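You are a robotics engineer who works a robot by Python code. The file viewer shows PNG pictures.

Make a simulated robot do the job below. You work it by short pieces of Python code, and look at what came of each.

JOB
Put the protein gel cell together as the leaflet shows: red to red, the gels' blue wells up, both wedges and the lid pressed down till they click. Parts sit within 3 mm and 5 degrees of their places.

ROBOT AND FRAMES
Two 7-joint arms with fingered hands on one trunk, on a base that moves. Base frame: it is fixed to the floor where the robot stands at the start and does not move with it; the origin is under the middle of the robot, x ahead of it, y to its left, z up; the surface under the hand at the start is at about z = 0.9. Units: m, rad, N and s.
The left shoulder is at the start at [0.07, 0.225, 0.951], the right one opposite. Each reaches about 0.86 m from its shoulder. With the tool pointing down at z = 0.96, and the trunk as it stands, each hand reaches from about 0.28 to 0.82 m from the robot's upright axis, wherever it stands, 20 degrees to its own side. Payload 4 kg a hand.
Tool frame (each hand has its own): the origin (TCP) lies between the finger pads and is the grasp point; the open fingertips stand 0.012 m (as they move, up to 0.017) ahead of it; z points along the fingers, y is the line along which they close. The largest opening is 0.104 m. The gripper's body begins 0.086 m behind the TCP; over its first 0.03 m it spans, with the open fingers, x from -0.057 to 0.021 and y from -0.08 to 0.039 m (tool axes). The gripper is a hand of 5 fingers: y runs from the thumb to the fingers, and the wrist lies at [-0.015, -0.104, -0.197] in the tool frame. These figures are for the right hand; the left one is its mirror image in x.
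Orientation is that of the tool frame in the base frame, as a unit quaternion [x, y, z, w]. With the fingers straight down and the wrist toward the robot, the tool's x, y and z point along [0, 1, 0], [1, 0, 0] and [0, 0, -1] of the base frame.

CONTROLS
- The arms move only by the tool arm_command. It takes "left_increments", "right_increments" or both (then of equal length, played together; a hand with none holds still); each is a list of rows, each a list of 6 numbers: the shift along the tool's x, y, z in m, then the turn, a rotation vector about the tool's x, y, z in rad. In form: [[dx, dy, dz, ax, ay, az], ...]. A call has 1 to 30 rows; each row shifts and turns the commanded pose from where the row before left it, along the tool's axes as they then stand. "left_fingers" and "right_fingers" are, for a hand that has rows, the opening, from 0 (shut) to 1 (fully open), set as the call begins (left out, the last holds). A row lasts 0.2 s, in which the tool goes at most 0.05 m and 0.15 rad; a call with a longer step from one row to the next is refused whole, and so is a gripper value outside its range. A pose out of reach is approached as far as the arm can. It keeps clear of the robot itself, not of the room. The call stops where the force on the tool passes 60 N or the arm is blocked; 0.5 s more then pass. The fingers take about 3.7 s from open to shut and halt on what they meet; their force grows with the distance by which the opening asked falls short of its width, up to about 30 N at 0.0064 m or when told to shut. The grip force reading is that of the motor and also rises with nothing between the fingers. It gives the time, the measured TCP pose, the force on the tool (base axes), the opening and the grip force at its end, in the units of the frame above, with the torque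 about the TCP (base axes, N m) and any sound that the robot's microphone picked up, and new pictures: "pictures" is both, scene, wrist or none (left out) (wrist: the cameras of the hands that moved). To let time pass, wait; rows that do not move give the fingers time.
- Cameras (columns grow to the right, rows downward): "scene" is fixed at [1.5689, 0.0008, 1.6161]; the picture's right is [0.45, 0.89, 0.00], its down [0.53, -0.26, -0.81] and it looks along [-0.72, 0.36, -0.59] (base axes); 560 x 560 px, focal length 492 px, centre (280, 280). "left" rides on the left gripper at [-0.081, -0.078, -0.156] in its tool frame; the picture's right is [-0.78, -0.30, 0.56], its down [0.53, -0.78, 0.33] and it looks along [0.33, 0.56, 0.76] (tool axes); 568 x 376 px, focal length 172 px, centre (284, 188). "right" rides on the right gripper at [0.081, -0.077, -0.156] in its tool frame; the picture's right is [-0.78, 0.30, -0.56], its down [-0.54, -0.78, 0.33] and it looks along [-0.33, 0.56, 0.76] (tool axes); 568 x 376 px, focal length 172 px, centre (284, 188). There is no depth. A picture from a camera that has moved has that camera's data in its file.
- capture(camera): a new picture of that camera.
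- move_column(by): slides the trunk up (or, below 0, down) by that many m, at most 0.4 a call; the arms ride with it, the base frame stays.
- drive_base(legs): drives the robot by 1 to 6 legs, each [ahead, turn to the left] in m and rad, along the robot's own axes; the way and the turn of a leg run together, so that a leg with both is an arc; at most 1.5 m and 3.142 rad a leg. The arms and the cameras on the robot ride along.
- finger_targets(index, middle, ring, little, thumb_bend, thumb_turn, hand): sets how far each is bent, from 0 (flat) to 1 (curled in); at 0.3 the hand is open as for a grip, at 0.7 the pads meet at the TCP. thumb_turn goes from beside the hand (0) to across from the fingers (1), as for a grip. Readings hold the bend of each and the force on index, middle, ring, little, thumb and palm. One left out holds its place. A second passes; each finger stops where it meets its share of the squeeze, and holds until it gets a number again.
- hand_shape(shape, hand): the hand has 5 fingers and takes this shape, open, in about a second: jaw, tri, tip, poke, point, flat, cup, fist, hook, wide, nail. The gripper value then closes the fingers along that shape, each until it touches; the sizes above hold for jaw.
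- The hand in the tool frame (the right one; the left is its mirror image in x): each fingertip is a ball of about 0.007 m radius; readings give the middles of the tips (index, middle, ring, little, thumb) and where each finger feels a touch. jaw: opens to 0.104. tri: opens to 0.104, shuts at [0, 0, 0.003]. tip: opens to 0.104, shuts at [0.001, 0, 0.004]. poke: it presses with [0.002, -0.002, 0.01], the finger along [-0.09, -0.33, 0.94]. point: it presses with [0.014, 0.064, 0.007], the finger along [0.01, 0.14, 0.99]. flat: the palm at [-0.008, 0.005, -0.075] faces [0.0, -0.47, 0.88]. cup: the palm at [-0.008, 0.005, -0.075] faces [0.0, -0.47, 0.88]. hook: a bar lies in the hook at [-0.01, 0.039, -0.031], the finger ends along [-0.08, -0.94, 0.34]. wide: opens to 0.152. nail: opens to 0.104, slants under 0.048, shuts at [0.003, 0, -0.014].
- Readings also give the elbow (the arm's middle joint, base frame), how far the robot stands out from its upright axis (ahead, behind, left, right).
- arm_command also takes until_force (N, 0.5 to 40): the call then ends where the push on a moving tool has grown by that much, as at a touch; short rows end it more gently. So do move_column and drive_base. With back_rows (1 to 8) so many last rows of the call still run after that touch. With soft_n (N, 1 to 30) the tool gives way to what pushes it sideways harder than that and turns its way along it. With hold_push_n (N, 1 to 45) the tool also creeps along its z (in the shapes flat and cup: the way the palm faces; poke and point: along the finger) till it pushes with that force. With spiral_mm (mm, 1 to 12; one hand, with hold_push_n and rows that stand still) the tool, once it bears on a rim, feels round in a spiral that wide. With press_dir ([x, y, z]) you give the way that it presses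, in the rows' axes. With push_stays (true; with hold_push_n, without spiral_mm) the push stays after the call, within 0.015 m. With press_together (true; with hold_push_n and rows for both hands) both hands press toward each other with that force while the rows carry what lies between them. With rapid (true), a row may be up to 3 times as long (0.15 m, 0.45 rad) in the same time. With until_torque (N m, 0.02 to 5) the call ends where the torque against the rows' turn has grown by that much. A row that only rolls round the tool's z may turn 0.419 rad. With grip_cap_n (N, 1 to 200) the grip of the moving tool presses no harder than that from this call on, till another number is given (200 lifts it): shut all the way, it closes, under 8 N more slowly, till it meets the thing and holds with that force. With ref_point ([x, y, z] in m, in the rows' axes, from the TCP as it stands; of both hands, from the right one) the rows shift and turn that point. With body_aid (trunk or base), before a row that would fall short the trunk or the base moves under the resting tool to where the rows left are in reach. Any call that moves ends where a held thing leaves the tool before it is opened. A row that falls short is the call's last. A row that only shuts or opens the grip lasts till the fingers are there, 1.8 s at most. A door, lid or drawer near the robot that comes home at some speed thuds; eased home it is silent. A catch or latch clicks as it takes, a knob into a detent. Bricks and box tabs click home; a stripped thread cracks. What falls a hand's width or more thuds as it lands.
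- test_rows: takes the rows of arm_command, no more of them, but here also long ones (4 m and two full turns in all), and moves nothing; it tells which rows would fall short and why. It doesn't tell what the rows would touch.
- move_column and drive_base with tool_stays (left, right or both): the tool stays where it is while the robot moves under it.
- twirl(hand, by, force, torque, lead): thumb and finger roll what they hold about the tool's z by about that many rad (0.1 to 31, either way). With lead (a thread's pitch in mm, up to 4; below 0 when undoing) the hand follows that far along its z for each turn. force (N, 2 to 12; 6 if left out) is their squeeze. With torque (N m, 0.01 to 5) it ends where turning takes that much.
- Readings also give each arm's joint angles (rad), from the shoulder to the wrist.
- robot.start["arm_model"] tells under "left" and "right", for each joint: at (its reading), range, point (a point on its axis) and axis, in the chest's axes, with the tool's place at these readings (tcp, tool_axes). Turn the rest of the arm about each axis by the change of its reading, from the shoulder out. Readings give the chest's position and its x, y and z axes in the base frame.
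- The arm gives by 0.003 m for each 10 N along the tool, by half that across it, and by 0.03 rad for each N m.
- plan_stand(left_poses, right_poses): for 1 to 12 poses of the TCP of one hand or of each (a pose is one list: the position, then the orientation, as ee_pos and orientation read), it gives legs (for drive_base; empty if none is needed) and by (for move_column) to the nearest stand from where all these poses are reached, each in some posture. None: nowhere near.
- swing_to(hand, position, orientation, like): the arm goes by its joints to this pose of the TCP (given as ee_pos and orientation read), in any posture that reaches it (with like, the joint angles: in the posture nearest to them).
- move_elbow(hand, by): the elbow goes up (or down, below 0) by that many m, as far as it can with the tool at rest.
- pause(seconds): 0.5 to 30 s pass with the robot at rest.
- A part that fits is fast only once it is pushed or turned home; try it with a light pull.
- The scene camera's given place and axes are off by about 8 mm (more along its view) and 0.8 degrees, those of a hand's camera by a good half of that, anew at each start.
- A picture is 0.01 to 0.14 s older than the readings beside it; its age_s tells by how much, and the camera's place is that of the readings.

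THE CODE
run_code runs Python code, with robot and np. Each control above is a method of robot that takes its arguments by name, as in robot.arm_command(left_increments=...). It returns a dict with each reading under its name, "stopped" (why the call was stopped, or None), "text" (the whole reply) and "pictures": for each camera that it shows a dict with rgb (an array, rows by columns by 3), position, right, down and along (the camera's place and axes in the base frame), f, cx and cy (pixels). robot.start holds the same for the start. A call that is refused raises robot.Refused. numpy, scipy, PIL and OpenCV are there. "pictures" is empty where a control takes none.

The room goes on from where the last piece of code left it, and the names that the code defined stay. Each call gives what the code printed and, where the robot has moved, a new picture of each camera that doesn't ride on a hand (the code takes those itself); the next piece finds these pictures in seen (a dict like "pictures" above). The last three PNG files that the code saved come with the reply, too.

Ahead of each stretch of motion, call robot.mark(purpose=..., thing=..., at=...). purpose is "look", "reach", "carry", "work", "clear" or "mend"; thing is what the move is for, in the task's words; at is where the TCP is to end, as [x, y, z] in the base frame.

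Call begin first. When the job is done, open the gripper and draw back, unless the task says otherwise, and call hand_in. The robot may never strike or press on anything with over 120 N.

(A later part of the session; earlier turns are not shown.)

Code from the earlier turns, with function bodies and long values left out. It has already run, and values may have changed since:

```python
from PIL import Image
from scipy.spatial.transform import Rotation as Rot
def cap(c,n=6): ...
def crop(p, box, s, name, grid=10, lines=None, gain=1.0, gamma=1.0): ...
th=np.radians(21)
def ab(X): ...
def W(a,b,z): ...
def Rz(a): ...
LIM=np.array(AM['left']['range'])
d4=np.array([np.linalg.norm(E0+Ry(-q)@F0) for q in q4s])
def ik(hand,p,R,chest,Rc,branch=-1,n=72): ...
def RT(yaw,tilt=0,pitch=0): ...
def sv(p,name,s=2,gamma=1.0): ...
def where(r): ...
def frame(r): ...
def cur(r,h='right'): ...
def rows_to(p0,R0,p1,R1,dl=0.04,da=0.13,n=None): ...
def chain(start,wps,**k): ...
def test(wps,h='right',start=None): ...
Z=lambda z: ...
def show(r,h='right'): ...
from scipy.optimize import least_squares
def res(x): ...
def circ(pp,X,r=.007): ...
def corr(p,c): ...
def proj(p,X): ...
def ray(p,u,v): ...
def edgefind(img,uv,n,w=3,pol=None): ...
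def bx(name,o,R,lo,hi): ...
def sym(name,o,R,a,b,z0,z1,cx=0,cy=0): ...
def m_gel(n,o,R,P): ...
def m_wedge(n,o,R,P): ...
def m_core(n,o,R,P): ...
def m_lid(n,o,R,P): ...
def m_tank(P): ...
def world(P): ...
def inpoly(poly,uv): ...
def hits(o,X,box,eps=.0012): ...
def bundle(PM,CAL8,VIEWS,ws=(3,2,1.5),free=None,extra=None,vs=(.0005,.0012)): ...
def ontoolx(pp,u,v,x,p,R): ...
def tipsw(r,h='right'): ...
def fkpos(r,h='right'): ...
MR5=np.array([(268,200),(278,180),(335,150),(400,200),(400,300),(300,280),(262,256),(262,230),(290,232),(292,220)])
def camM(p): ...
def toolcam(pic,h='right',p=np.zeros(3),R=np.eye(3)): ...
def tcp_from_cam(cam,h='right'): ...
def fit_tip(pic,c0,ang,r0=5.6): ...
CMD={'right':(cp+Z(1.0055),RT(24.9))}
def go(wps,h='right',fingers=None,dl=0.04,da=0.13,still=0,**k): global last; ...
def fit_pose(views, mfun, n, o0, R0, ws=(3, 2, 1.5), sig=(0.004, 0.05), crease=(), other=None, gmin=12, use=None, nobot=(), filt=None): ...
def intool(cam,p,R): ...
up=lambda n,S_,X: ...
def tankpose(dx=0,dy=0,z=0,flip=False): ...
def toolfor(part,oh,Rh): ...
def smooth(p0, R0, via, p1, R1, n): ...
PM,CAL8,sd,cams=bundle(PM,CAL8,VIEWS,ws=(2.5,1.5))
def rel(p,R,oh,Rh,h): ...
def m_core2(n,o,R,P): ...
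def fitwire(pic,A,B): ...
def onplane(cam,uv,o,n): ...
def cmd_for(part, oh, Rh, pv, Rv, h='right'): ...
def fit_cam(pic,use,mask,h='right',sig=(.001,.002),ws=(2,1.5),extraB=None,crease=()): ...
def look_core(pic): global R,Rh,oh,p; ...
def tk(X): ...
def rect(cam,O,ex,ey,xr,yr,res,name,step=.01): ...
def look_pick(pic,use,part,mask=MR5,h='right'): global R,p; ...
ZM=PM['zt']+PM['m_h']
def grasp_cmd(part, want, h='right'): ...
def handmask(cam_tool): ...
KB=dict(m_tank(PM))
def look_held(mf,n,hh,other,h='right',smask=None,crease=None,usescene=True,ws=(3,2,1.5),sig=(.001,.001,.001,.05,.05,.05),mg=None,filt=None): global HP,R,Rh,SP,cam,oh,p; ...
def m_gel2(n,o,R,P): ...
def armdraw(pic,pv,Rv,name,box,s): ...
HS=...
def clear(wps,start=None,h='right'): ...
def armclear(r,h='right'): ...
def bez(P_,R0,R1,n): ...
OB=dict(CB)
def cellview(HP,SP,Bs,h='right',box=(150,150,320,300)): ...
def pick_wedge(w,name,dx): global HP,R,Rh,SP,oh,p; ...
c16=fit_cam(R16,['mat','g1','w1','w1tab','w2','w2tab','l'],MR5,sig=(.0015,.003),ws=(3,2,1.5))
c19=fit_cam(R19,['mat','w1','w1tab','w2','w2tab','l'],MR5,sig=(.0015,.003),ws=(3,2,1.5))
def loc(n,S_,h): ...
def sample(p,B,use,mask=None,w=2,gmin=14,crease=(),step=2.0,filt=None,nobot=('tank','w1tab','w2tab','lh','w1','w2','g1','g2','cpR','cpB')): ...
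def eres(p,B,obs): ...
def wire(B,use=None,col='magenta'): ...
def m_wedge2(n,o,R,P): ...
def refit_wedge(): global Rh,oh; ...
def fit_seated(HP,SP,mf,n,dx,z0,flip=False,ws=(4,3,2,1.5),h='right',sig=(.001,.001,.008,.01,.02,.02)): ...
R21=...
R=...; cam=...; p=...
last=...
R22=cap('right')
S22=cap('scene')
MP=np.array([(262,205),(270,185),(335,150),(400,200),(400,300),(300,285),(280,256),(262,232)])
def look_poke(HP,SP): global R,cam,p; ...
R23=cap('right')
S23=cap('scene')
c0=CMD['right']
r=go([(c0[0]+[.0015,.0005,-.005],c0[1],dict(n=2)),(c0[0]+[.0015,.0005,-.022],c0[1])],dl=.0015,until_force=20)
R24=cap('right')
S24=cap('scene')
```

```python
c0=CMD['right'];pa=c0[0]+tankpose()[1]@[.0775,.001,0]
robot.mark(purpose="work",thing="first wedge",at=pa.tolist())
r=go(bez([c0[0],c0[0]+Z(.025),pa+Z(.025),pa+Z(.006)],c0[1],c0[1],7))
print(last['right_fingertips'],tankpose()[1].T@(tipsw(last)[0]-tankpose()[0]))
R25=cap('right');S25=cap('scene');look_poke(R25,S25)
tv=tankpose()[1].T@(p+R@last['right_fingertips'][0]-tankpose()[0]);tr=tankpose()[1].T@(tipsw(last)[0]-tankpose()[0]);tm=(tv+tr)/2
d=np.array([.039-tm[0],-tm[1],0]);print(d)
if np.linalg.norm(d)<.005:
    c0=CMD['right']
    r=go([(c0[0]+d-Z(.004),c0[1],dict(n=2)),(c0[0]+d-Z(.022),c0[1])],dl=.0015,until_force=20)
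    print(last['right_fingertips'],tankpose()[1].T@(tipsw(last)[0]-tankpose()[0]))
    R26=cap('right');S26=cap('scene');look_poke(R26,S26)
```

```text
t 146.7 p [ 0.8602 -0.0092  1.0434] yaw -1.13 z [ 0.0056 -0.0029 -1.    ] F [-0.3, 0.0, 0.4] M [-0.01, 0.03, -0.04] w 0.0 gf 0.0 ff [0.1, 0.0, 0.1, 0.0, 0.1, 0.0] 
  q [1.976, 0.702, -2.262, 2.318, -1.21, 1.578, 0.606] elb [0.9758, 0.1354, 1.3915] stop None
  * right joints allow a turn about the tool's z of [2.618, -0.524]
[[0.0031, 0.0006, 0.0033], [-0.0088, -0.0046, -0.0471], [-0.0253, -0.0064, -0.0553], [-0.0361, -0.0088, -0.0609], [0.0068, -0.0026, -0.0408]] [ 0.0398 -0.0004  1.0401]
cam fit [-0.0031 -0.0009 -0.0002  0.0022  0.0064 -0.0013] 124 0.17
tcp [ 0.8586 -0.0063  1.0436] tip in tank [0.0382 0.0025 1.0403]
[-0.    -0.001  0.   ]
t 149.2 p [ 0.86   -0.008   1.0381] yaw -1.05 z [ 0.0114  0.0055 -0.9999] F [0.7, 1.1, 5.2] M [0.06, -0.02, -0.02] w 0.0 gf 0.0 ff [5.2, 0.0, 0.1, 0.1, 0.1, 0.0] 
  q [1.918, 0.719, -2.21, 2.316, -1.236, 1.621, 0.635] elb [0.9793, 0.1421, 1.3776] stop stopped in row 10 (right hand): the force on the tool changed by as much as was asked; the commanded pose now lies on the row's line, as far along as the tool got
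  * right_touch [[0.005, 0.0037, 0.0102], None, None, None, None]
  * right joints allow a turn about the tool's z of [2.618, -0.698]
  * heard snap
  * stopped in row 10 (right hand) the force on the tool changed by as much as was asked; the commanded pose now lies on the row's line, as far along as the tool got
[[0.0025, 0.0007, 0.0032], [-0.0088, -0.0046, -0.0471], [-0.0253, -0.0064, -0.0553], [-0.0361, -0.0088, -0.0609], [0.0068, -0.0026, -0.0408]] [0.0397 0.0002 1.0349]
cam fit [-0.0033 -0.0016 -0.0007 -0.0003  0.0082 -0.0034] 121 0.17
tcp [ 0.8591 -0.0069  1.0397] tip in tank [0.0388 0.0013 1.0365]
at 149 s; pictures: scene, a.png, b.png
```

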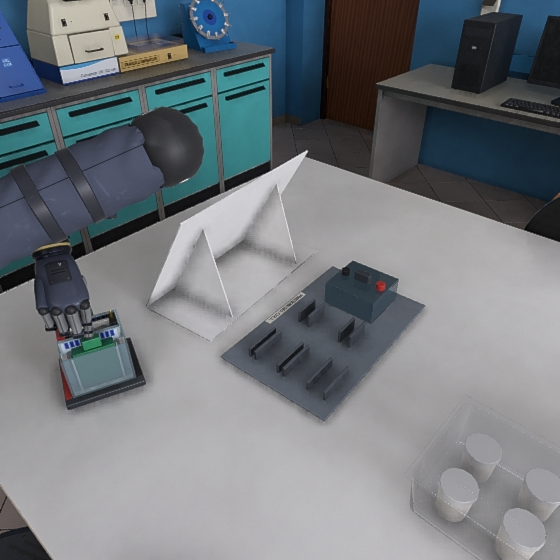

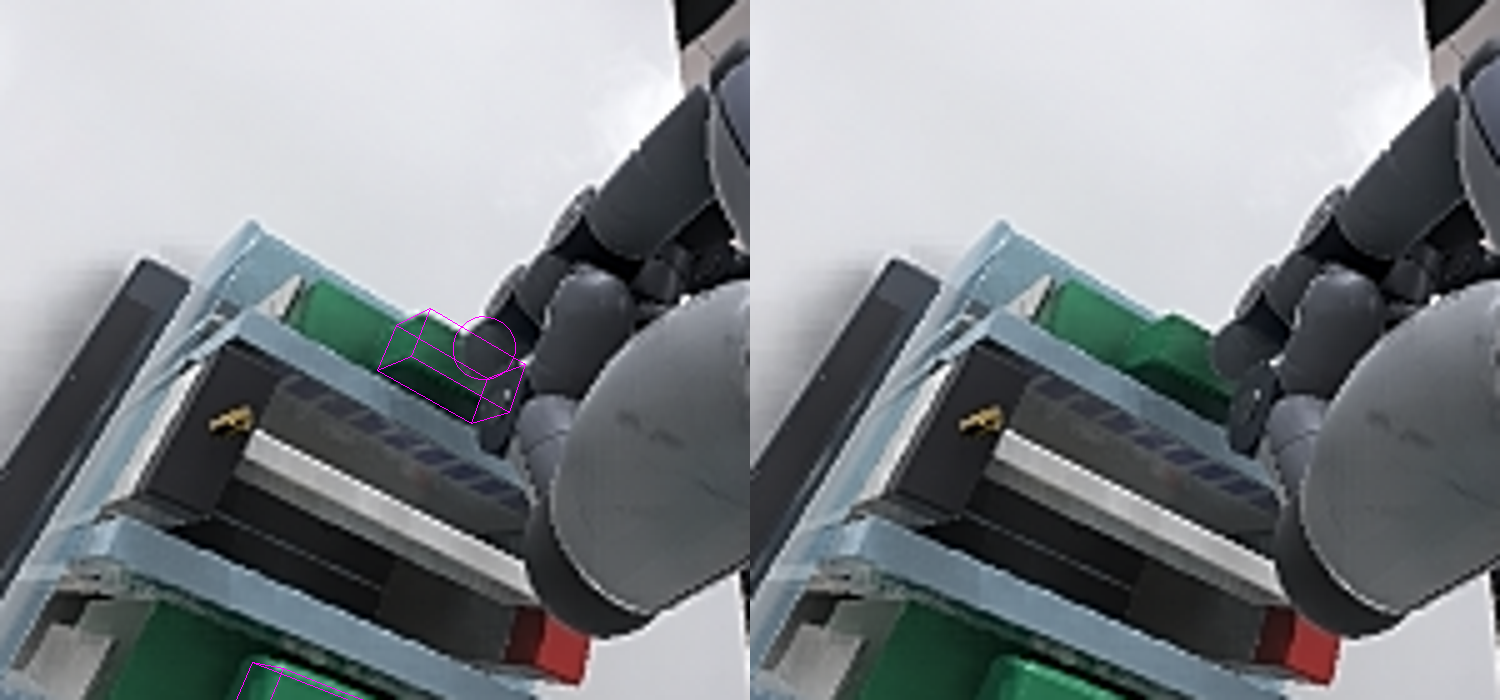

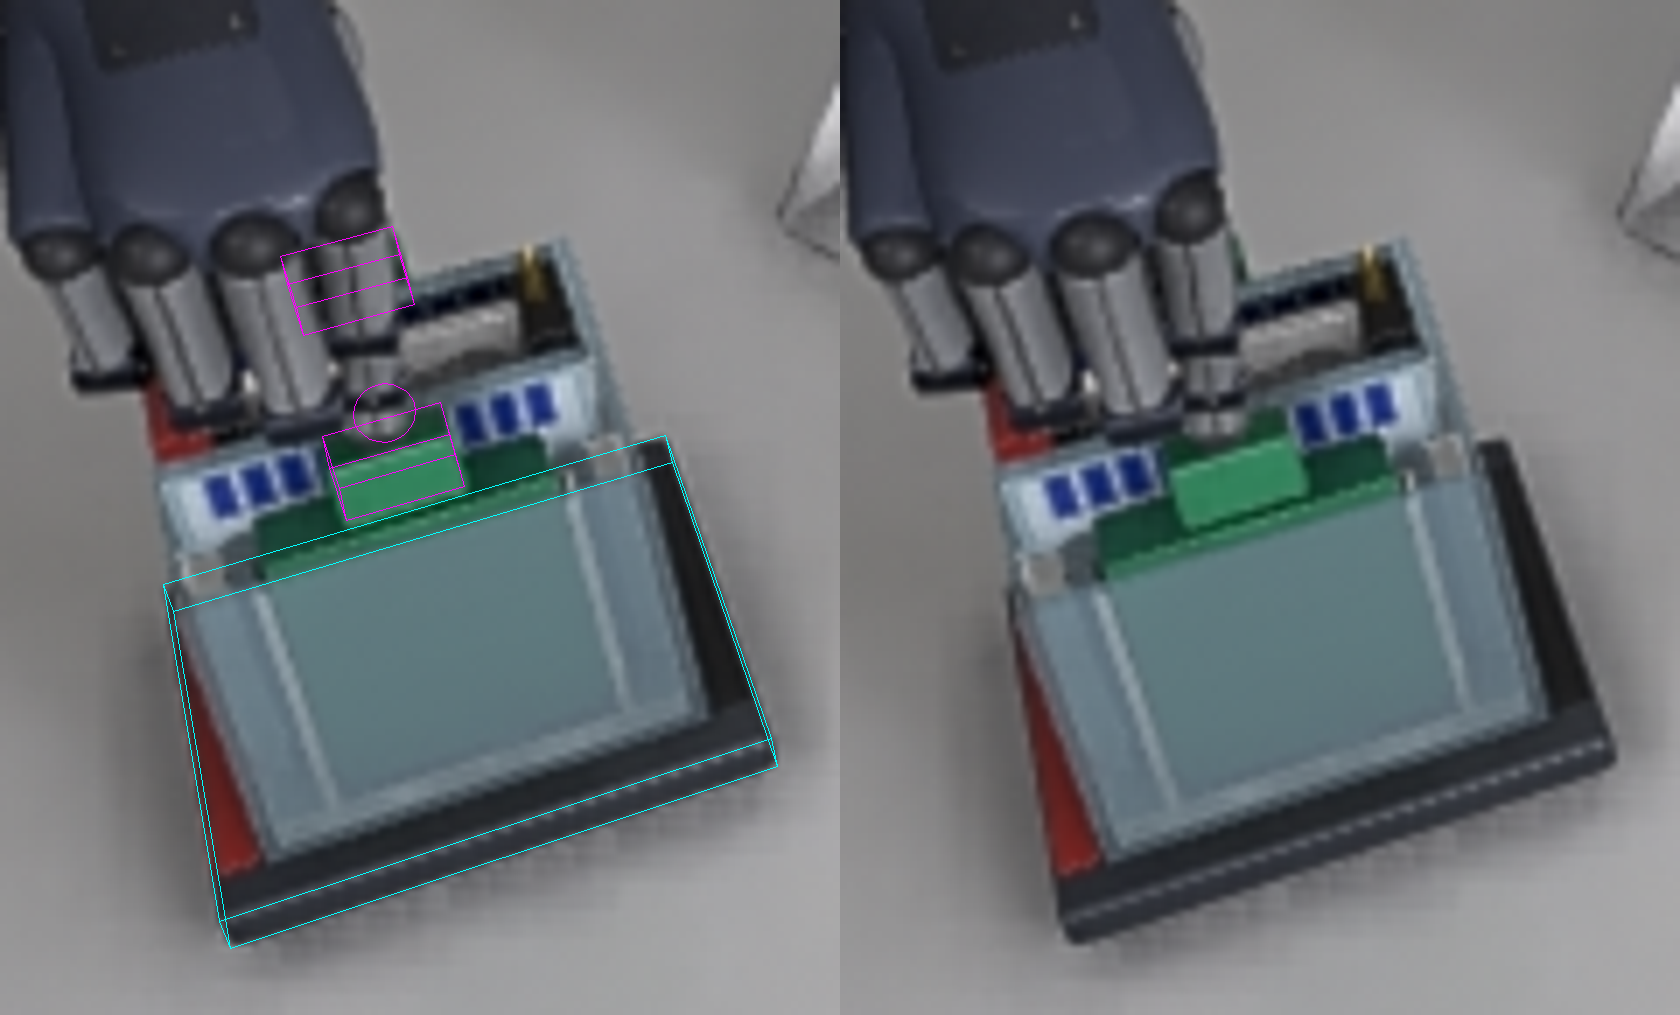

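```python
OB.update(m_wedge2('wA',*tankpose(.038,0,1.028),PM));OB.update(m_wedge2('wB',*tankpose(-.038,0,1.028),PM))
# handle from the close pictures
c21=fit_cam(R21,['mat','w2','w2tab','l'],MR5,sig=(.0015,.003),ws=(3,2,1.5))
vs=[(c16,None),(c19,None),(c21,None),(corr(S26,CAL8[0]),None)]
keys=['l_x','l_y','l_a','l_t','l_w','l_h','h_h','h_t','h_w'];x=np.array([PM[k] for k in keys]);x00=x.copy()
def mkB(x):
    P=dict(PM);P.update(zip(keys,x));B=world(P);return {k:B[k] for k in('l','lh')}
for w in(2.5,1.5,1.2):
    obs=[sample(c,mkB(x),['l','lh'],m,w=w,gmin=8,nobot=()) for c,m in vs]
    f=lambda x:np.concatenate([e/.3*min(1,np.sqrt(4/len(e))) for (c,m),ob in zip(vs,obs) for e in eres(c,mkB(x),ob)]+[(x-x00)/.005])
    x=least_squares(f,x,loss='cauchy',x_scale=.002).x
print(dict(zip(keys,x.round(4))));PM.update(zip(keys,x));ld=np.array([PM['l_x'],PM['l_y'],0]);YL=np.degrees(PM['l_a'])+180;print(YL,ZM+PM['l_h'])
a=crop(c19,(105,105,250,230),6,'a.png',lines=wire(mkB(x)),grid=0,gamma=.7);crop(c16,(0,20,190,165),5,'b.png',lines=wire(mkB(x)),grid=0,gamma=.7)
a_,b_=ab(np.array(last['chest position']))
for h,z in [(125,1.25),(130,1.25),(135,1.3),(135,1.25)]:
  for tl,pt in [(0,0),(0,-3),(8,-3),(-8,-3)]:
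    so=[o for o in ik('right',ld+Z(.979),RT(YL,tl,pt),W(a_,b_,z),Rz(th+np.radians(h)),1,12) if 55<o['ph']<125 and o['q'][0]>0]
    so2=[o for o in ik('right',tankpose(z=1.13)[0],RT(-1,tl,pt),W(a_,b_,z),Rz(th+np.radians(h)),1,36) if 55<o['ph']<160 and o['q'][0]>0]
    print(h,z,tl,pt,so and round(so[0]['D'],3),[(round(o['ph']),o['q'][4].round(2),o['q'][6].round(2)) for o in so],'place',so2 and round(max(o['m'] for o in so2),2))
```

```text
cam fit [ 0.0009  0.0008 -0.0014  0.0006  0.001   0.0006] 172 0.23
{'l_x': np.float64(0.8613), 'l_y': np.float64(0.557), 'l_a': np.float64(-1.1361), 'l_t': np.float64(0.0558), 'l_w': np.float64(0.0597), 'l_h': np.float64(0.0746), 'h_h': np.float64(0.0208), 'h_t': np.float64(0.0073), 'h_w': np.float64(0.0165)}
114.90728906299317 0.983854339442347
125 1.25 0 0 0.634 [(60, np.float64(-1.95), np.float64(2.88)), (90, np.float64(-1.45), np.float64(2.9)), (120, np.float64(-0.9), np.float64(2.84))] place 0.13
125 1.25 0 -3 0.625 [(60, np.float64(-1.99), np.float64(2.95)), (90, np.float64(-1.51), np.float64(2.99)), (120, np.float64(-0.94), np.float64(2.91))] place 0.15
125 1.25 8 -3 0.637 [(60, np.float64(-1.75), np.float64(2.78)), (90, np.float64(-1.22), np.float64(2.77)), (120, np.float64(-0.65), np.float64(2.69))] place 0.12
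125 1.25 -8 -3 [] [] place 0.11
130 1.25 0 0 0.628 [(60, np.float64(-1.96), np.float64(2.9)), (90, np.float64(-1.47), np.float64(2.93)), (120, np.float64(-0.91), np.float64(2.85))] place 0.07
130 1.25 0 -3 0.62 [(60, np.float64(-1.99), np.float64(2.95)), (90, np.float64(-1.52), np.float64(2.99)), (120, np.float64(-0.95), np.float64(2.9))] place 0.1
130 1.25 8 -3 0.632 [(60, np.float64(-1.76), np.float64(2.81)), (90, np.float64(-1.25), np.float64(2.8)), (120, np.float64(-0.66), np.float64(2.69))] place 0.05
130 1.25 -8 -3 [] [] place 0.06
135 1.3 0 0 0.633 [(60, np.float64(-1.91), np.float64(2.79)), (90, np.float64(-1.41), np.float64(2.81)), (120, np.float64(-0.84), np.float64(2.73))] place []
135 1.3 0 -3 0.626 [(60, np.float64(-1.94), np.float64(2.85)), (90, np.float64(-1.46), np.float64(2.88)), (120, np.float64(-0.88), np.float64(2.78))] place 0.0
135 1.3 8 -3 0.638 [(60, np.float64(-1.67), np.float64(2.63)), (90, np.float64(-1.14), np.float64(2.61)), (120, np.float64(-0.56), np.float64(2.53))] place []
135 1.3 -8 -3 0.614 [(60, np.float64(-2.18), np.float64(2.99))] place 0.06
135 1.25 0 0 0.625 [(60, np.float64(-1.95), np.float64(2.89)), (90, np.float64(-1.47), np.float64(2.92)), (120, np.float64(-0.91), np.float64(2.83))] place 0.01
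135 1.25 0 -3 0.617 [(60, np.float64(-1.97), np.float64(2.93)), (90, np.float64(-1.51), np.float64(2.97)), (120, np.float64(-0.94), np.float64(2.87))] place []
135 1.25 8 -3 0.63 [(60, np.float64(-1.75), np.float64(2.79)), (90, np.float64(-1.24), np.float64(2.78)), (120, np.float64(-0.65), np.float64(2.66))] place []
135 1.25 -8 -3 [] [] place 0.0
at 149 s; pictures: a.png, b.png
```

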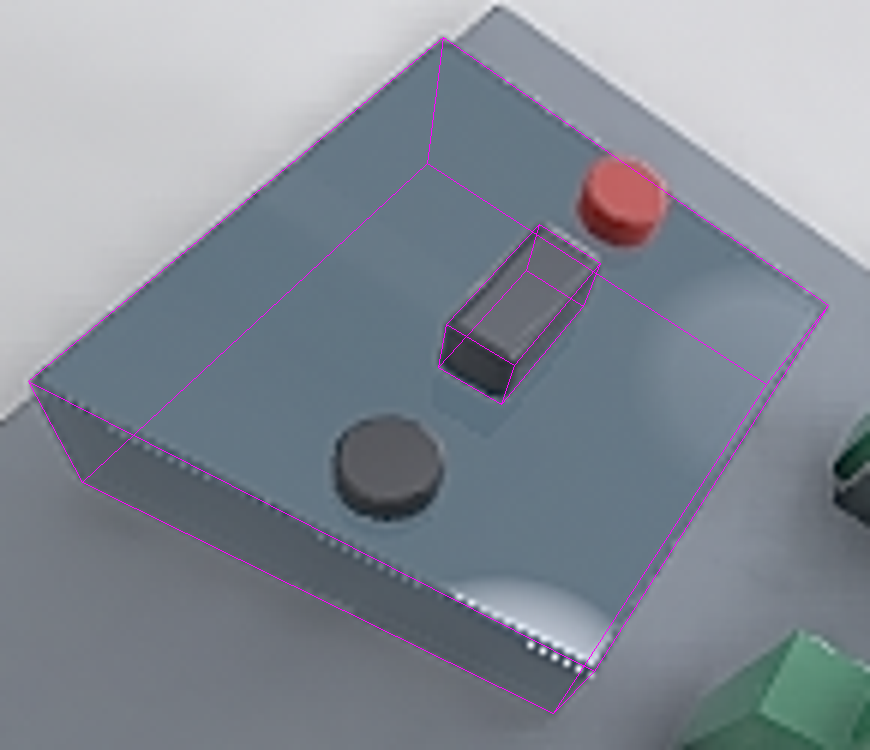

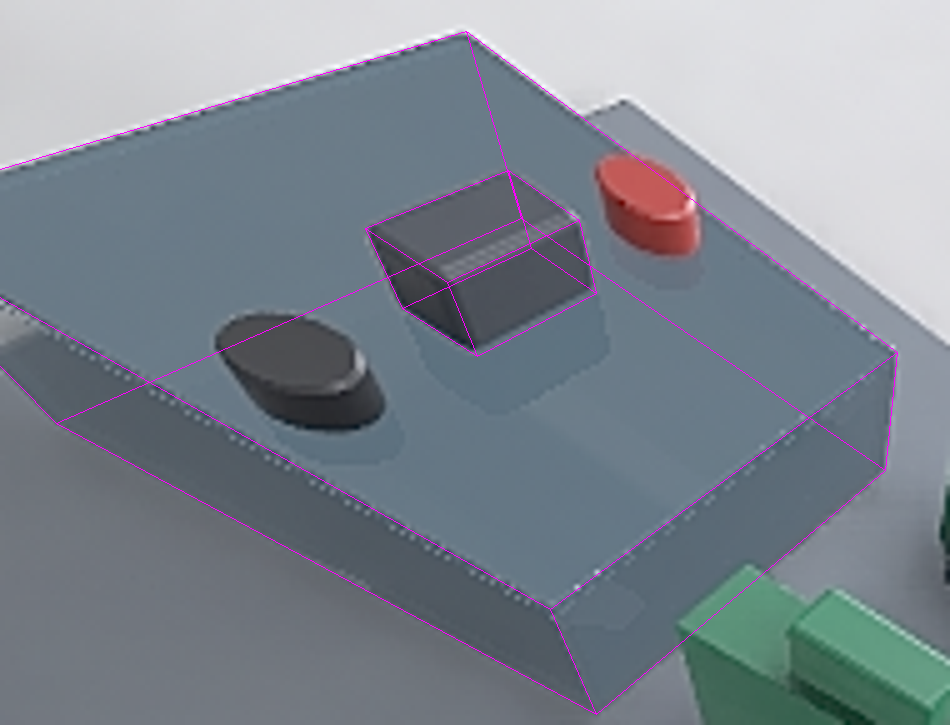

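```python
for h,z in [(118,1.3),(122,1.3),(126,1.3),(122,1.25)]:
  for tl,pt in [(-14,0),(-18,0),(-22,0),(-26,0),(-18,-3),(-22,-3)]:
    s=f'{h} {z} {tl} {pt}'
    for zz in(.979,1.03):
        so=[o for o in ik('right',ld+Z(zz),RT(YL,tl,pt),W(a_,b_,z),Rz(th+np.radians(h)),1,12) if 55<o['ph']<125 and o['q'][0]>0]
        s+=f" | D {so and round(so[0]['D'],3)} "+' '.join(f"{o['ph']:.0f}:{o['q'][6]:.2f}" for o in so)
    for zz in(1.13,1.05):
        so2=[o for o in ik('right',tankpose(z=zz)[0],RT(-1,tl,pt),W(a_,b_,z),Rz(th+np.radians(h)),1,36) if 55<o['ph']<160 and o['q'][0]>0]
        s+=f" | place {so2 and round(max(o['m'] for o in so2),2)}"
    print(s)
```

```text
118 1.3 -14 0 | D 0.639 60:2.98 | D []  | place 0.22 | place 0.31
118 1.3 -18 0 | D []  | D []  | place 0.22 | place 0.34
118 1.3 -22 0 | D 0.633 120:-2.99 | D 0.624 90:-3.00 120:-2.94 | place 0.21 | place 0.33
118 1.3 -26 0 | D 0.631 90:-2.96 120:-2.89 | D 0.622 90:-2.95 120:-2.86 | place 0.21 | place 0.32
118 1.3 -18 -3 | D 0.627 120:-2.96 | D 0.619 90:-2.99 120:-2.92 | place 0.19 | place 0.3
118 1.3 -22 -3 | D 0.625 90:-2.94 120:-2.85 | D 0.616 90:-2.93 120:-2.83 | place 0.17 | place 0.29
122 1.3 -14 0 | D []  | D []  | place 0.23 | place 0.26
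122 1.3 -18 0 | D []  | D 0.619 120:-2.97 | place 0.23 | place 0.29
122 1.3 -22 0 | D 0.624 90:-2.97 120:-2.89 | D 0.616 90:-2.96 120:-2.88 | place 0.22 | place 0.3
122 1.3 -26 0 | D 0.622 90:-2.91 120:-2.80 | D 0.613 90:-2.91 120:-2.80 | place 0.22 | place 0.3
122 1.3 -18 -3 | D 0.619 90:-2.97 120:-2.89 | D 0.61 90:-2.96 120:-2.88 | place 0.19 | place 0.31
122 1.3 -22 -3 | D 0.617 90:-2.90 120:-2.78 | D 0.607 90:-2.90 120:-2.79 | place 0.19 | place 0.3
126 1.3 -14 0 | D []  | D []  | place 0.14 | place 0.2
126 1.3 -18 0 | D 0.62 120:-2.95 | D 0.612 90:-3.00 120:-2.94 | place 0.11 | place 0.21
126 1.3 -22 0 | D 0.617 90:-2.95 120:-2.84 | D 0.608 90:-2.94 120:-2.85 | place 0.11 | place 0.21
126 1.3 -26 0 | D 0.615 90:-2.88 120:-2.75 | D 0.605 90:-2.90 120:-2.77 | place 0.11 | place 0.2
126 1.3 -18 -3 | D 0.613 90:-2.95 120:-2.85 | D 0.603 90:-2.95 120:-2.85 | place 0.16 | place 0.24
126 1.3 -22 -3 | D 0.61 90:-2.88 120:-2.74 | D 0.6 90:-2.89 120:-2.76 | place 0.14 | place 0.23
122 1.25 -14 0 | D []  | D []  | place 0.14 | place 0.24
122 1.25 -18 0 | D 0.619 120:-2.97 | D 0.614 120:-2.99 | place 0.14 | place 0.27
122 1.25 -22 0 | D 0.616 90:-2.96 120:-2.88 | D 0.611 90:-2.98 120:-2.91 | place 0.14 | place 0.26
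122 1.25 -26 0 | D 0.613 90:-2.91 120:-2.80 | D 0.608 90:-2.94 120:-2.84 | place 0.13 | place 0.25
122 1.25 -18 -3 | D 0.61 90:-2.96 120:-2.88 | D 0.606 90:-2.97 120:-2.91 | place 0.11 | place 0.24
122 1.25 -22 -3 | D 0.607 90:-2.90 120:-2.78 | D 0.602 90:-2.93 120:-2.83 | place 0.1 | place 0.23
at 149 s; pictures: none, as the robot has not moved
```

```python
c0=CMD['right']
robot.mark(purpose="clear",thing="first wedge",at=(c0[0]+[.01,.02,.05]).tolist())
r=go([(c0[0]+Z(.015),c0[1]),(c0[0]+[.01,.02,.05],c0[1])],dl=.022)
R27=cap('right');S27=cap('scene')
robot.mark(purpose="reach",thing="lid",at=(ld+Z(.979)).tolist())
last=robot.hand_shape(shape='tri',hand='right')
last=robot.drive_base(legs=[[0,0.225]],tool_stays='right');where(last);show(last)
CMD['right']=cur(last)
RL=RT(YL-3,-18,-3)
wps=bez([CMD['right'][0],[.99,.2,1.12],[.94,.45,1.09],ld+Z(1.02)],CMD['right'][1],RL,20)
print(clear(wps));t=robot.test_rows(right_increments=chain(CMD['right'],wps+[(ld+Z(.977),RL)]))['text'];print(t)
cam=cellview(R27,S27,{k:OB[k] for k in('gA','gB','wAtab','wBtab','cR','cB')},box=(170,190,340,340))
```

```text
t 150.2 p [0.8703 0.0096 1.0872] yaw -1.13 z [ 0.0042 -0.0015 -1.    ] F [-0.1, -0.4, 0.5] M [0.02, 0.02, 0.03] w 0.0 gf 0.0 ff [0.0, 0.0, 0.1, 0.0, 0.1, 0.1] 
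  q [2.044, 0.829, -2.164, 2.328, -1.143, 1.745, 0.545] elb [1.0184, 0.1373, 1.3985] stop None
  * right joints allow a turn about the tool's z of [2.793, -0.524]
base ab [ 0.3138 -0.1454] h 124.8 chest [0.8762, -0.3836, 1.3021] None
t 154.1 p [0.8701 0.0096 1.0877] yaw -0.81 z [ 0.      0.0028 -1.    ] F [-0.1, 0.5, -0.1] M [0.03, 0.02, -0.02] w 0.1025 gf 0.1 ff [0.0, 0.0, 0.0, 0.0, 0.0, 0.1] 
  q [2.164, 1.204, -2.299, 2.508, -1.199, 1.833, 0.648] elb [1.0183, 0.1554, 1.3656] stop None
0.061
right hand would fall short: row 3, 4, 5, 6, 7, 8, 9, 10, 11, 12, 13, 14, 15, 16, 17, 18, 19, 20 (row 3: joint 3, 4, 6 at its end (1 is at the shoulder); short by 0.007 m and 0.017 rad; another posture of the arm reaches the last pose; with body_aid the robot looks for a place from which the rows are in reach)
right fingertips at the last pose, as now bent (base frame): [[0.834, 0.605, 0.972], [0.848, 0.615, 0.977], [0.872, 0.55, 1.035], [0.88, 0.552, 1.044], [0.885, 0.503, 0.97]]
cam fit [ 0.0001 -0.0011  0.0001 -0.0019  0.0006  0.0009] 129 0.13
at 154 s; pictures: scene, a.png, b.png
```

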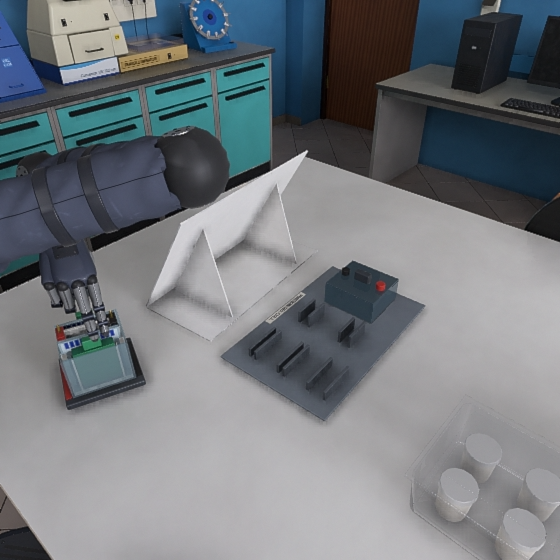

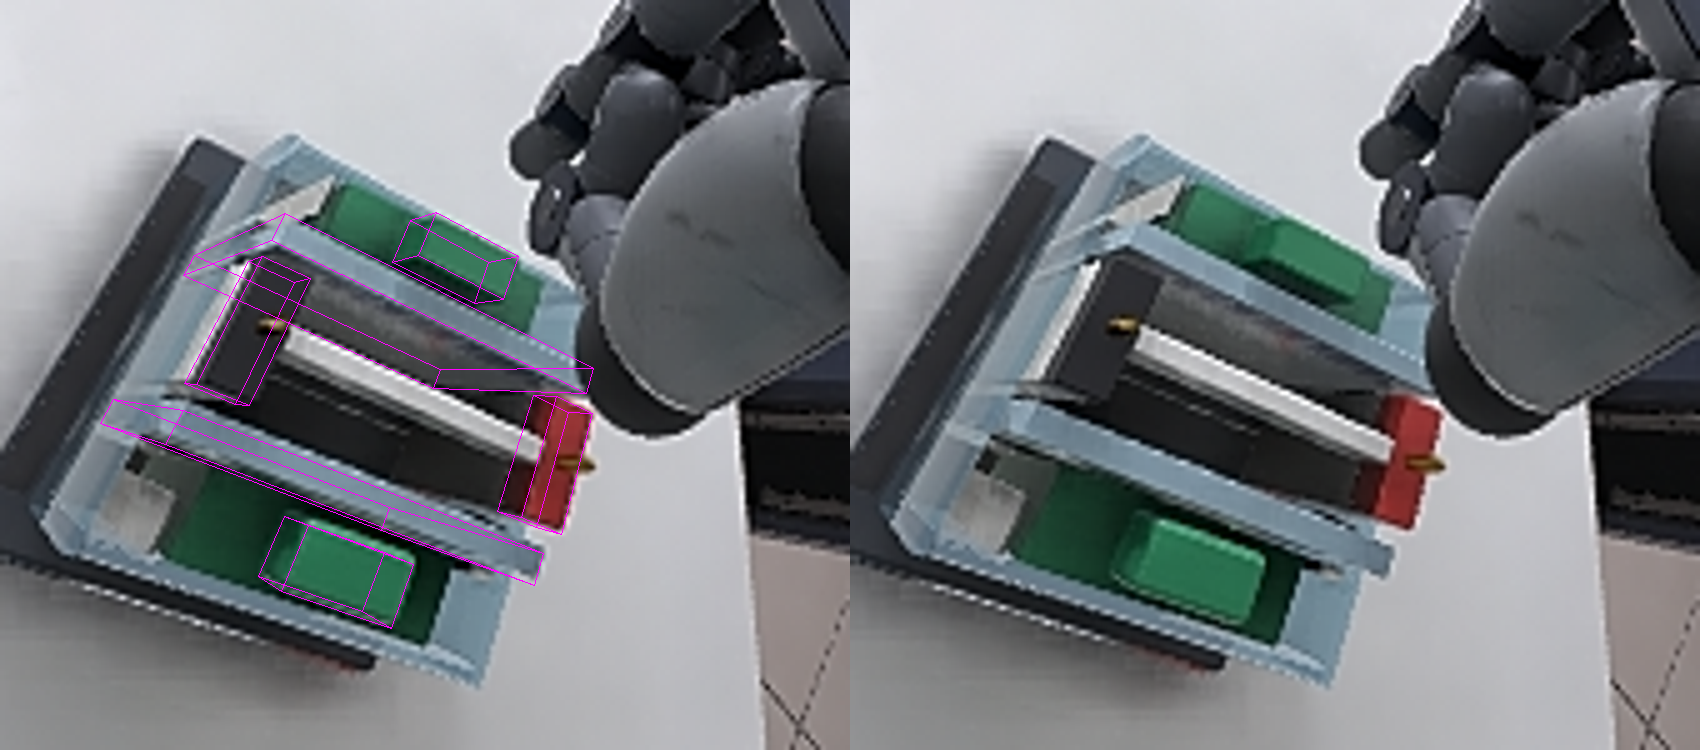

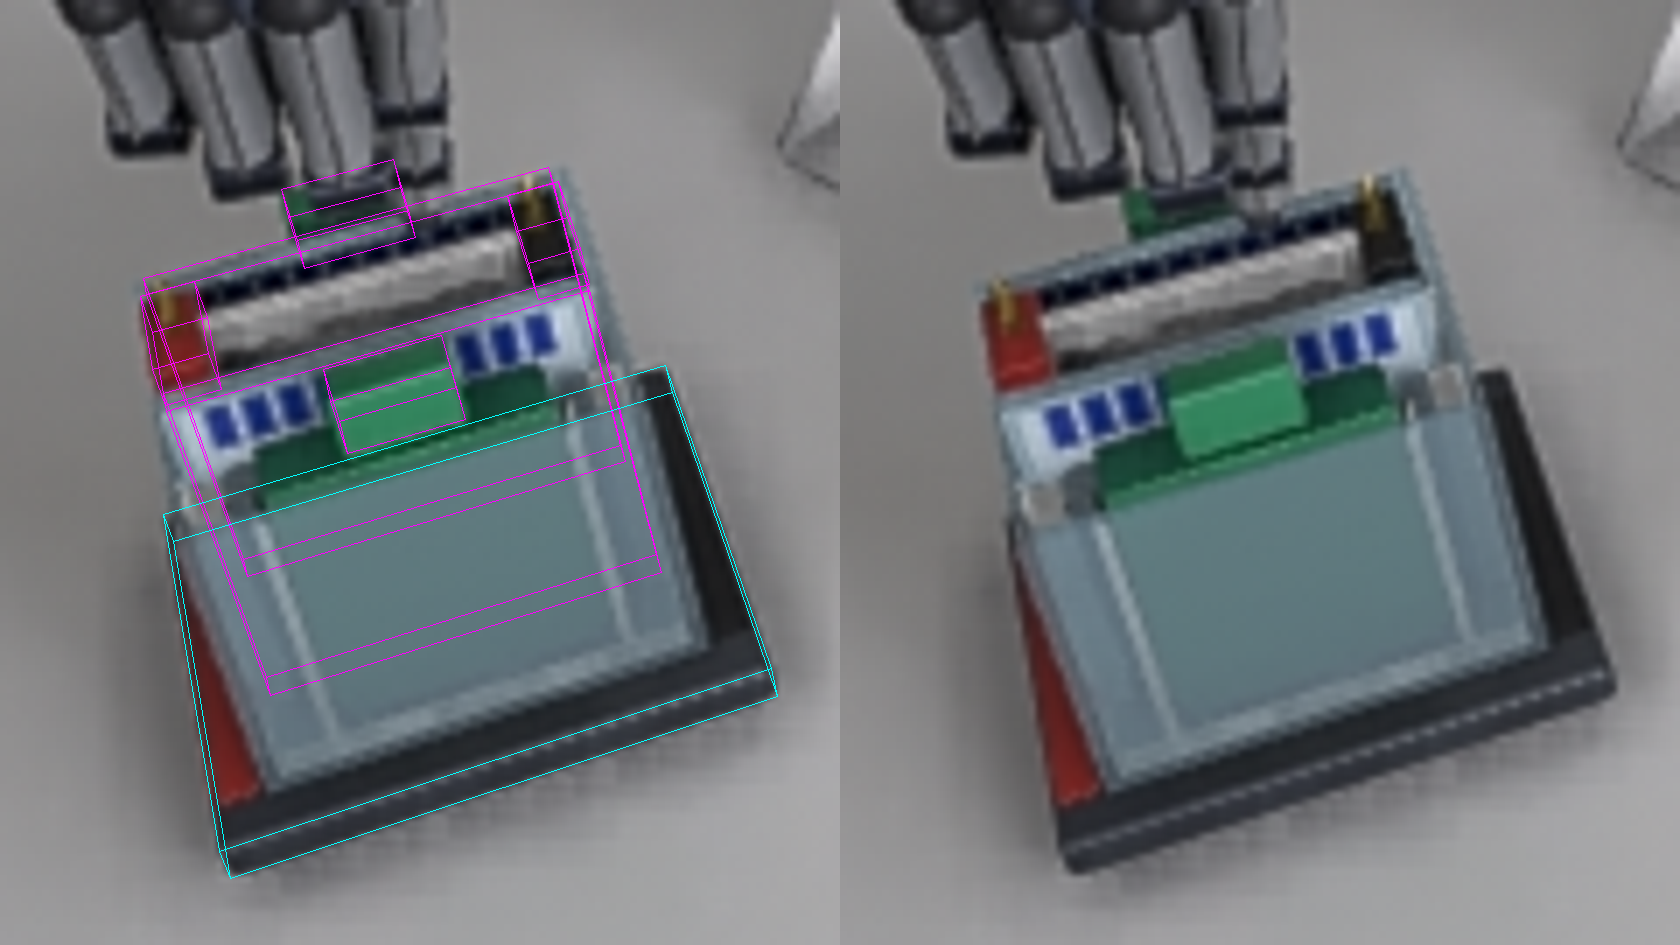

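```python
def sstep(t,a,b): t=np.clip((t-a)/(b-a),0,1);return .5*t+.5*t*t*(3-2*t)
def lidpath(P_,Rt,Rl,n,back=False,a=.2):
    # P_: from the tank to the lid; Rt, Rl: the tool at both ends; the lean comes first, the turn later
    ps=[np.array(P_[0],float)]+[w[0] for w in bez(P_,Rt,Rt,n)]
    yw=lambda R:np.arctan2(R[1,1],R[0,1]);y0,y1=yw(Rt),yw(Rl);A=Rz(-y0)@Rt;Bq=Rz(-y1)@Rl;rv=Rot.from_matrix(A.T@Bq).as_rotvec()
    Rs=[Rz(y0+(y1-y0)*sstep(i/n,a,1))@A@Rot.from_rotvec(rv*sstep(i/n,0,.25)).as_matrix() for i in range(n+1)]
    L=list(zip(ps,Rs));L=L[::-1][1:] if back else L[1:]
    return [(p_,R_,dict(dl=.049,da=.149)) for p_,R_ in L]
def tr(wps): return robot.test_rows(right_increments=chain(CMD['right'],wps))['text'].split('\n')[0]
wps=lidpath([CMD['right'][0],[.89,.2,1.15],[.93,.42,1.11],ld+Z(1.02)],CMD['right'][1],RL,22)
print(clear(wps),len(chain(CMD['right'],wps)),tr(wps+[(ld+Z(.977),RL,dict(n=1))]))
```

```text
0.033 22 right hand would fall short: row 4, 5, 6, 7, 8, 9, 10, 11, 12, 13, 14, 15, 16, 17, 18, 19, 20, 21, 22 (row 4: joint 3, 6 at its end (1 is at the shoulder); short by 0.01 m and 0.017 rad; another posture of the arm reaches the last pose; with body_aid the robot looks for a place from which the rows are in reach)
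at 154 s; pictures: scene
```

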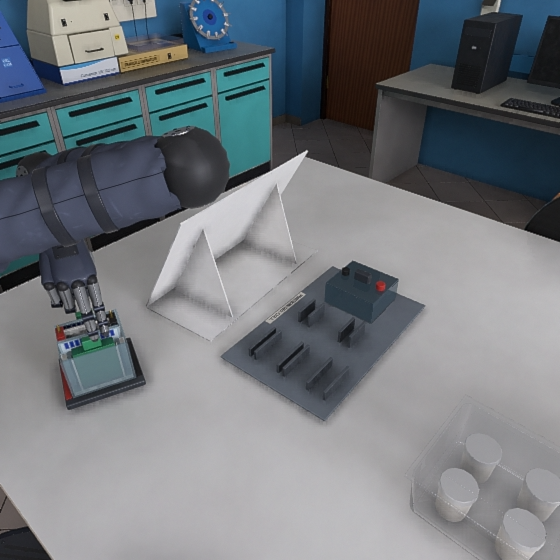

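```python
S=cap('scene',1) if True else None
sv(S,'s.png')
print(last['text'])
```

```text
time_s: 154.1
left_ee_pos: [0.274, -0.4862, 1.4935]
left_orientation: [-0.469, 0.883, 0.001, 0.002]
left_force: [-0.4, -0.2, 0.1]
left_moment: [0.03, -0.01, 0.01]
left_gripper_width: 0.1035
left_gripper_force: 0.0
left_shape: jaw
left_bend: [0.3, 0.3, 0.3, 0.3, 0.3, 0.97]
left_finger forces: [0.0, 0.0, 0.0, 0.0, 0.1, 0.0]
left_fingertips: [[-0.0058, 0.0572, 0.0035], [0.0107, 0.0594, 0.0033], [0.0279, 0.0594, 0.0001], [0.043, 0.0573, -0.0181], [-0.0005, -0.059, 0.0019]]
left_joint angles: [2.318, 1.077, -1.241, 1.386, 1.545, -1.993, 0.318]
left_elbow: [0.4305, -0.6939, 1.4246]
right_ee_pos: [0.8701, 0.0096, 1.0877]
right_orientation: [0.712, 0.702, 0.001, -0.001]
right_force: [-0.1, 0.5, -0.1]
right_moment: [0.03, 0.02, -0.02]
right_gripper_width: 0.1025
right_gripper_force: 0.1
right_shape: tri
right_bend: [0.32, 0.3, 0.95, 0.96, 0.3, 0.97]
right_finger forces: [0.0, 0.0, 0.0, 0.0, 0.0, 0.1]
right_fingertips: [[0.0077, 0.0549, 0.0041], [-0.0087, 0.0593, 0.0039], [-0.0253, -0.0064, -0.0553], [-0.0353, -0.0081, -0.0614], [-0.0002, -0.0589, 0.0023]]
right_joint angles: [2.164, 1.204, -2.299, 2.508, -1.199, 1.833, 0.648]
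right_elbow: [1.0183, 0.1554, 1.3656]
trunk travel left (down, up): [-0.796, 0.144]
robot x, y, heading: [0.8751, -0.3853, 2.544]
stands out: [0.517, 0.27, 0.575, 0.598]
chest position: [0.8762, -0.3836, 1.3021]
chest axes: [[-0.8262, 0.5633, 0.0], [-0.5633, -0.8262, 0.0], [0.0, 0.0, 1.0]]
at 154 s; pictures: s.png
```

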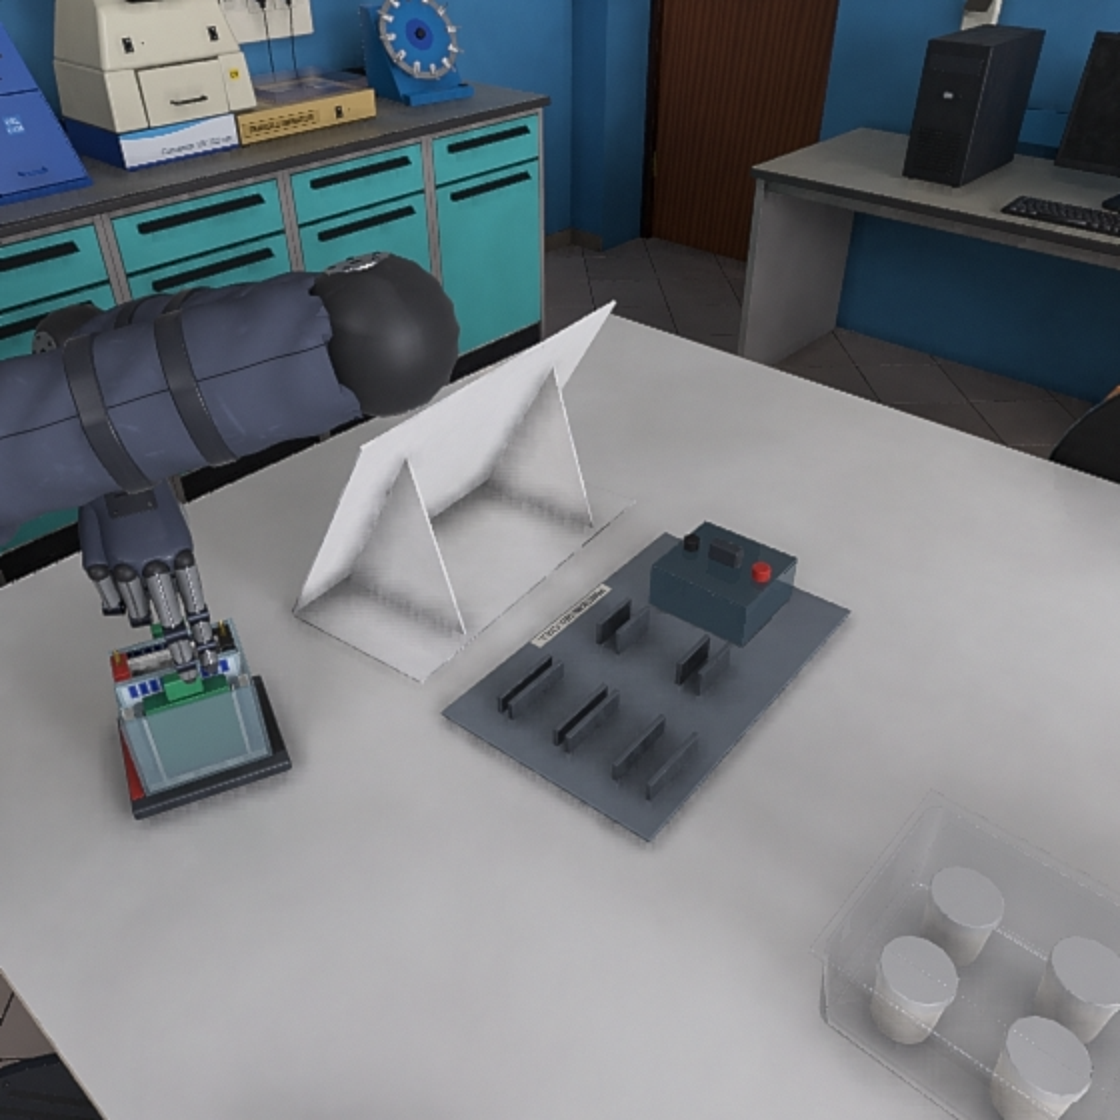

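```python
ch,Rc=frame(last);print(LIM,d4[0],d4[-1],CMD['right'][0],ld,YL,HS)
def band(p_,R_,ch=ch,Rc=Rc,hand='right',branch=1):
    s=ik(hand,np.array(p_),R_,ch,Rc,branch,72)
    return s
def desc(s):
    if not s: return 'none'
    b=max(s,key=lambda x:x['m'])
    return 'D %.3f ph %s best ph %d m %.2f q %s'%(b['D'],sorted(set(int(round(x['ph'])) for x in s))[::3],b['ph'],b['m'],b['q'].round(2))
g=np.array([ld[0],ld[1],.979])
for dy in (0,-5,-10,-15):
  for tl in (0,-10,-18,-25):
    for pt in (0,-5,-10):
        s=[x for x in band(g,RT(YL+dy,tl,pt)) if x['q'][6]<0]
        if s: print(dy,tl,pt,desc(s))
print(desc(band(*CMD['right'])))
```

```text
[[-1.1519  2.9671]
 [-0.4014  2.5656]
 [-2.5656  2.5656]
 [ 0.0349  2.5133]
 [-2.8623  2.8623]
 [-2.0071  2.0071]
 [-3.002   3.002 ]] 0.6412499963009739 0.23666043036442988 [0.8701 0.0096 1.0877] [0.8613 0.557  0.    ] 114.90728906299317 [([-0.015, -0.104, -0.197], 0.036), ([-0.015, -0.075, -0.158], 0.033), ([-0.015, -0.045, -0.118], 0.034), ([-0.015, -0.015, -0.095], 0.04), ([0.0, -0.04, -0.075], 0.02), ([0, -0.04, -0.04], 0.015), ([0.085, -0.085, -0.166], 0.016), ([0.04, -0.09, -0.175], 0.012)]
0 -10 -10 D 0.604 ph [85, 100, 115, 130] best ph 125 m 0.16 q [ 1.53  1.22 -2.19  0.81 -1.53  0.31 -2.84]
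0 -18 0 D 0.621 ph [95, 110, 125, 140] best ph 120 m 0.06 q [ 1.45  1.1  -2.02  0.63 -1.6   0.59 -2.94]
0 -18 -5 D 0.608 ph [75, 90, 105, 120, 135] best ph 125 m 0.26 q [ 1.54  1.15 -2.19  0.77 -1.71  0.46 -2.74]
0 -18 -10 D 0.597 ph [70, 85, 100, 115, 130] best ph 120 m 0.46 q [ 1.47  1.22 -2.06  0.87 -2.01  0.41 -2.54]
0 -25 0 D 0.616 ph [75, 90, 105, 120, 135] best ph 130 m 0.26 q [ 1.55  1.05 -2.28  0.69 -1.7   0.57 -2.74]
0 -25 -5 D 0.604 ph [65, 80, 95, 110, 125] best ph 120 m 0.42 q [ 1.47  1.15 -2.06  0.81 -2.03  0.55 -2.58]
0 -25 -10 D 0.593 ph [60, 75, 90, 105, 120, 135] best ph 114 m 0.56 q [ 1.37  1.22 -1.89  0.91 -2.27  0.52 -2.44]
-5 0 -10 D 0.610 ph [85, 100, 115] best ph 104 m 0.05 q [ 1.11  1.26 -1.46  0.75 -1.57  0.43 -2.95]
-5 -10 -5 D 0.614 ph [70, 85, 100, 115, 130] best ph 120 m 0.19 q [ 1.46  1.17 -2.03  0.71 -1.58  0.49 -2.81]
-5 -10 -10 D 0.602 ph [60, 75, 90, 105, 120, 135] best ph 120 m 0.43 q [ 1.46  1.23 -2.04  0.83 -1.82  0.39 -2.57]
-5 -18 0 D 0.623 ph [70, 85, 100, 115, 130] best ph 125 m 0.19 q [ 1.49  1.06 -2.14  0.61 -1.58  0.61 -2.81]
-5 -18 -5 D 0.609 ph [60, 75, 90, 105, 120, 135] best ph 120 m 0.39 q [ 1.47  1.15 -2.05  0.76 -1.86  0.55 -2.61]
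-5 -18 -10 D 0.597 ph [55, 70, 85, 100, 115, 130] best ph 114 m 0.57 q [ 1.39  1.22 -1.89  0.87 -2.14  0.51 -2.43]
-5 -25 0 D 0.620 ph [60, 75, 90, 105, 120, 135] best ph 125 m 0.33 q [ 1.49  1.03 -2.15  0.64 -1.8   0.66 -2.67]
-5 -25 -5 D 0.607 ph [50, 65, 80, 95, 110, 125, 140] best ph 120 m 0.51 q [ 1.47  1.12 -2.05  0.78 -2.06  0.62 -2.5 ]
-5 -25 -10 D 0.595 ph [55, 70, 85, 100, 115, 130] best ph 114 m 0.56 q [ 1.38  1.19 -1.9   0.89 -2.3   0.6  -2.35]
-10 0 -5 D 0.619 ph [65, 80, 95, 110, 125] best ph 104 m 0.13 q [ 1.21  1.2  -1.55  0.66 -1.58  0.56 -2.88]
-10 0 -10 D 0.606 ph [50, 65, 80, 95, 110, 125] best ph 120 m 0.36 q [ 1.43  1.24 -2.01  0.79 -1.57  0.36 -2.64]
-10 -10 0 D 0.627 ph [60, 75, 90, 105, 120, 135] best ph 114 m 0.15 q [ 1.38  1.08 -1.88  0.54 -1.56  0.66 -2.85]
-10 -10 -5 D 0.613 ph [50, 65, 80, 95, 110, 125, 140] best ph 125 m 0.38 q [ 1.53  1.14 -2.18  0.72 -1.62  0.5  -2.62]
-10 -10 -10 D 0.601 ph [45, 60, 75, 90, 105, 120, 135] best ph 114 m 0.59 q [ 1.38  1.22 -1.89  0.84 -2.    0.49 -2.41]
-10 -18 0 D 0.625 ph [50, 65, 80, 95, 110, 125, 140] best ph 130 m 0.30 q [ 1.51  1.02 -2.25  0.57 -1.55  0.63 -2.7 ]
-10 -18 -5 D 0.611 ph [45, 60, 75, 90, 105, 120, 135] best ph 120 m 0.51 q [ 1.47  1.12 -2.04  0.74 -1.92  0.61 -2.5 ]
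-10 -18 -10 D 0.599 ph [45, 60, 75, 90, 105, 120, 135] best ph 114 m 0.66 q [ 1.39  1.19 -1.9   0.86 -2.19  0.59 -2.32]
-10 -25 0 D 0.625 ph [50, 65, 80, 95, 110, 125, 140] best ph 125 m 0.39 q [ 1.46  0.99 -2.12  0.57 -1.8   0.72 -2.61]
-10 -25 -5 D 0.611 ph [55, 70, 85, 100, 115, 130] best ph 114 m 0.55 q [ 1.39  1.09 -1.9   0.74 -2.13  0.72 -2.46]
-10 -25 -10 D 0.599 ph [60, 75, 90, 105, 120, 135] best ph 114 m 0.55 q [ 1.38  1.15 -1.9   0.86 -2.31  0.67 -2.28]
-15 0 0 D 0.630 ph [55, 70, 85, 100, 115, 130] best ph 99 m 0.12 q [ 1.22  1.1  -1.47  0.5  -1.61  0.7  -2.88]
-15 0 -5 D 0.616 ph [40, 55, 70, 85, 100, 115, 130] best ph 114 m 0.35 q [ 1.37  1.19 -1.87  0.69 -1.57  0.52 -2.66]
-15 0 -10 D 0.603 ph [30, 45, 60, 75, 90, 105, 120, 135] best ph 114 m 0.61 q [ 1.36  1.25 -1.86  0.82 -1.84  0.44 -2.39]
-15 -10 0 D 0.628 ph [40, 55, 70, 85, 100, 115, 130, 145] best ph 120 m 0.28 q [ 1.43  1.05 -2.    0.53 -1.55  0.67 -2.72]
-15 -10 -5 D 0.614 ph [35, 50, 65, 80, 95, 110, 125, 140] best ph 120 m 0.52 q [ 1.47  1.13 -2.04  0.71 -1.78  0.59 -2.48]
-15 -10 -10 D 0.601 ph [40, 55, 70, 85, 100, 115, 130] best ph 109 m 0.70 q [ 1.3   1.21 -1.73  0.84 -2.13  0.59 -2.3 ]
-15 -18 0 D 0.629 ph [45, 60, 75, 90, 105, 120, 135] best ph 125 m 0.38 q [ 1.46  0.99 -2.11  0.52 -1.65  0.71 -2.63]
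-15 -18 -5 D 0.614 ph [50, 65, 80, 95, 110, 125, 140] best ph 114 m 0.57 q [ 1.4   1.1  -1.9   0.71 -2.01  0.7  -2.43]
-15 -18 -10 D 0.602 ph [55, 70, 85, 100, 115, 130] best ph 114 m 0.65 q [ 1.39  1.16 -1.9   0.83 -2.21  0.66 -2.24]
-15 -25 0 D 0.631 ph [55, 70, 85, 100, 115, 130, 145] best ph 125 m 0.42 q [ 1.43  0.94 -2.1   0.48 -1.79  0.77 -2.58]
-15 -25 -5 D 0.617 ph [-145, 70, 85, 100, 115, 130] best ph 114 m 0.60 q [ 1.38  1.05 -1.89  0.68 -2.12  0.78 -2.4 ]
-15 -25 -10 D 0.604 ph [-145, 75, 90, 105, 120, 135] best ph 114 m 0.56 q [ 1.38  1.11 -1.9   0.81 -2.3   0.74 -2.23]
D 0.237 ph [95, 110, 125, 140] best ph 95 m 0.00 q [ 1.75  1.28 -1.84  2.51 -1.22  1.98  0.71]
at 154 s; pictures: none, as the robot has not moved
```

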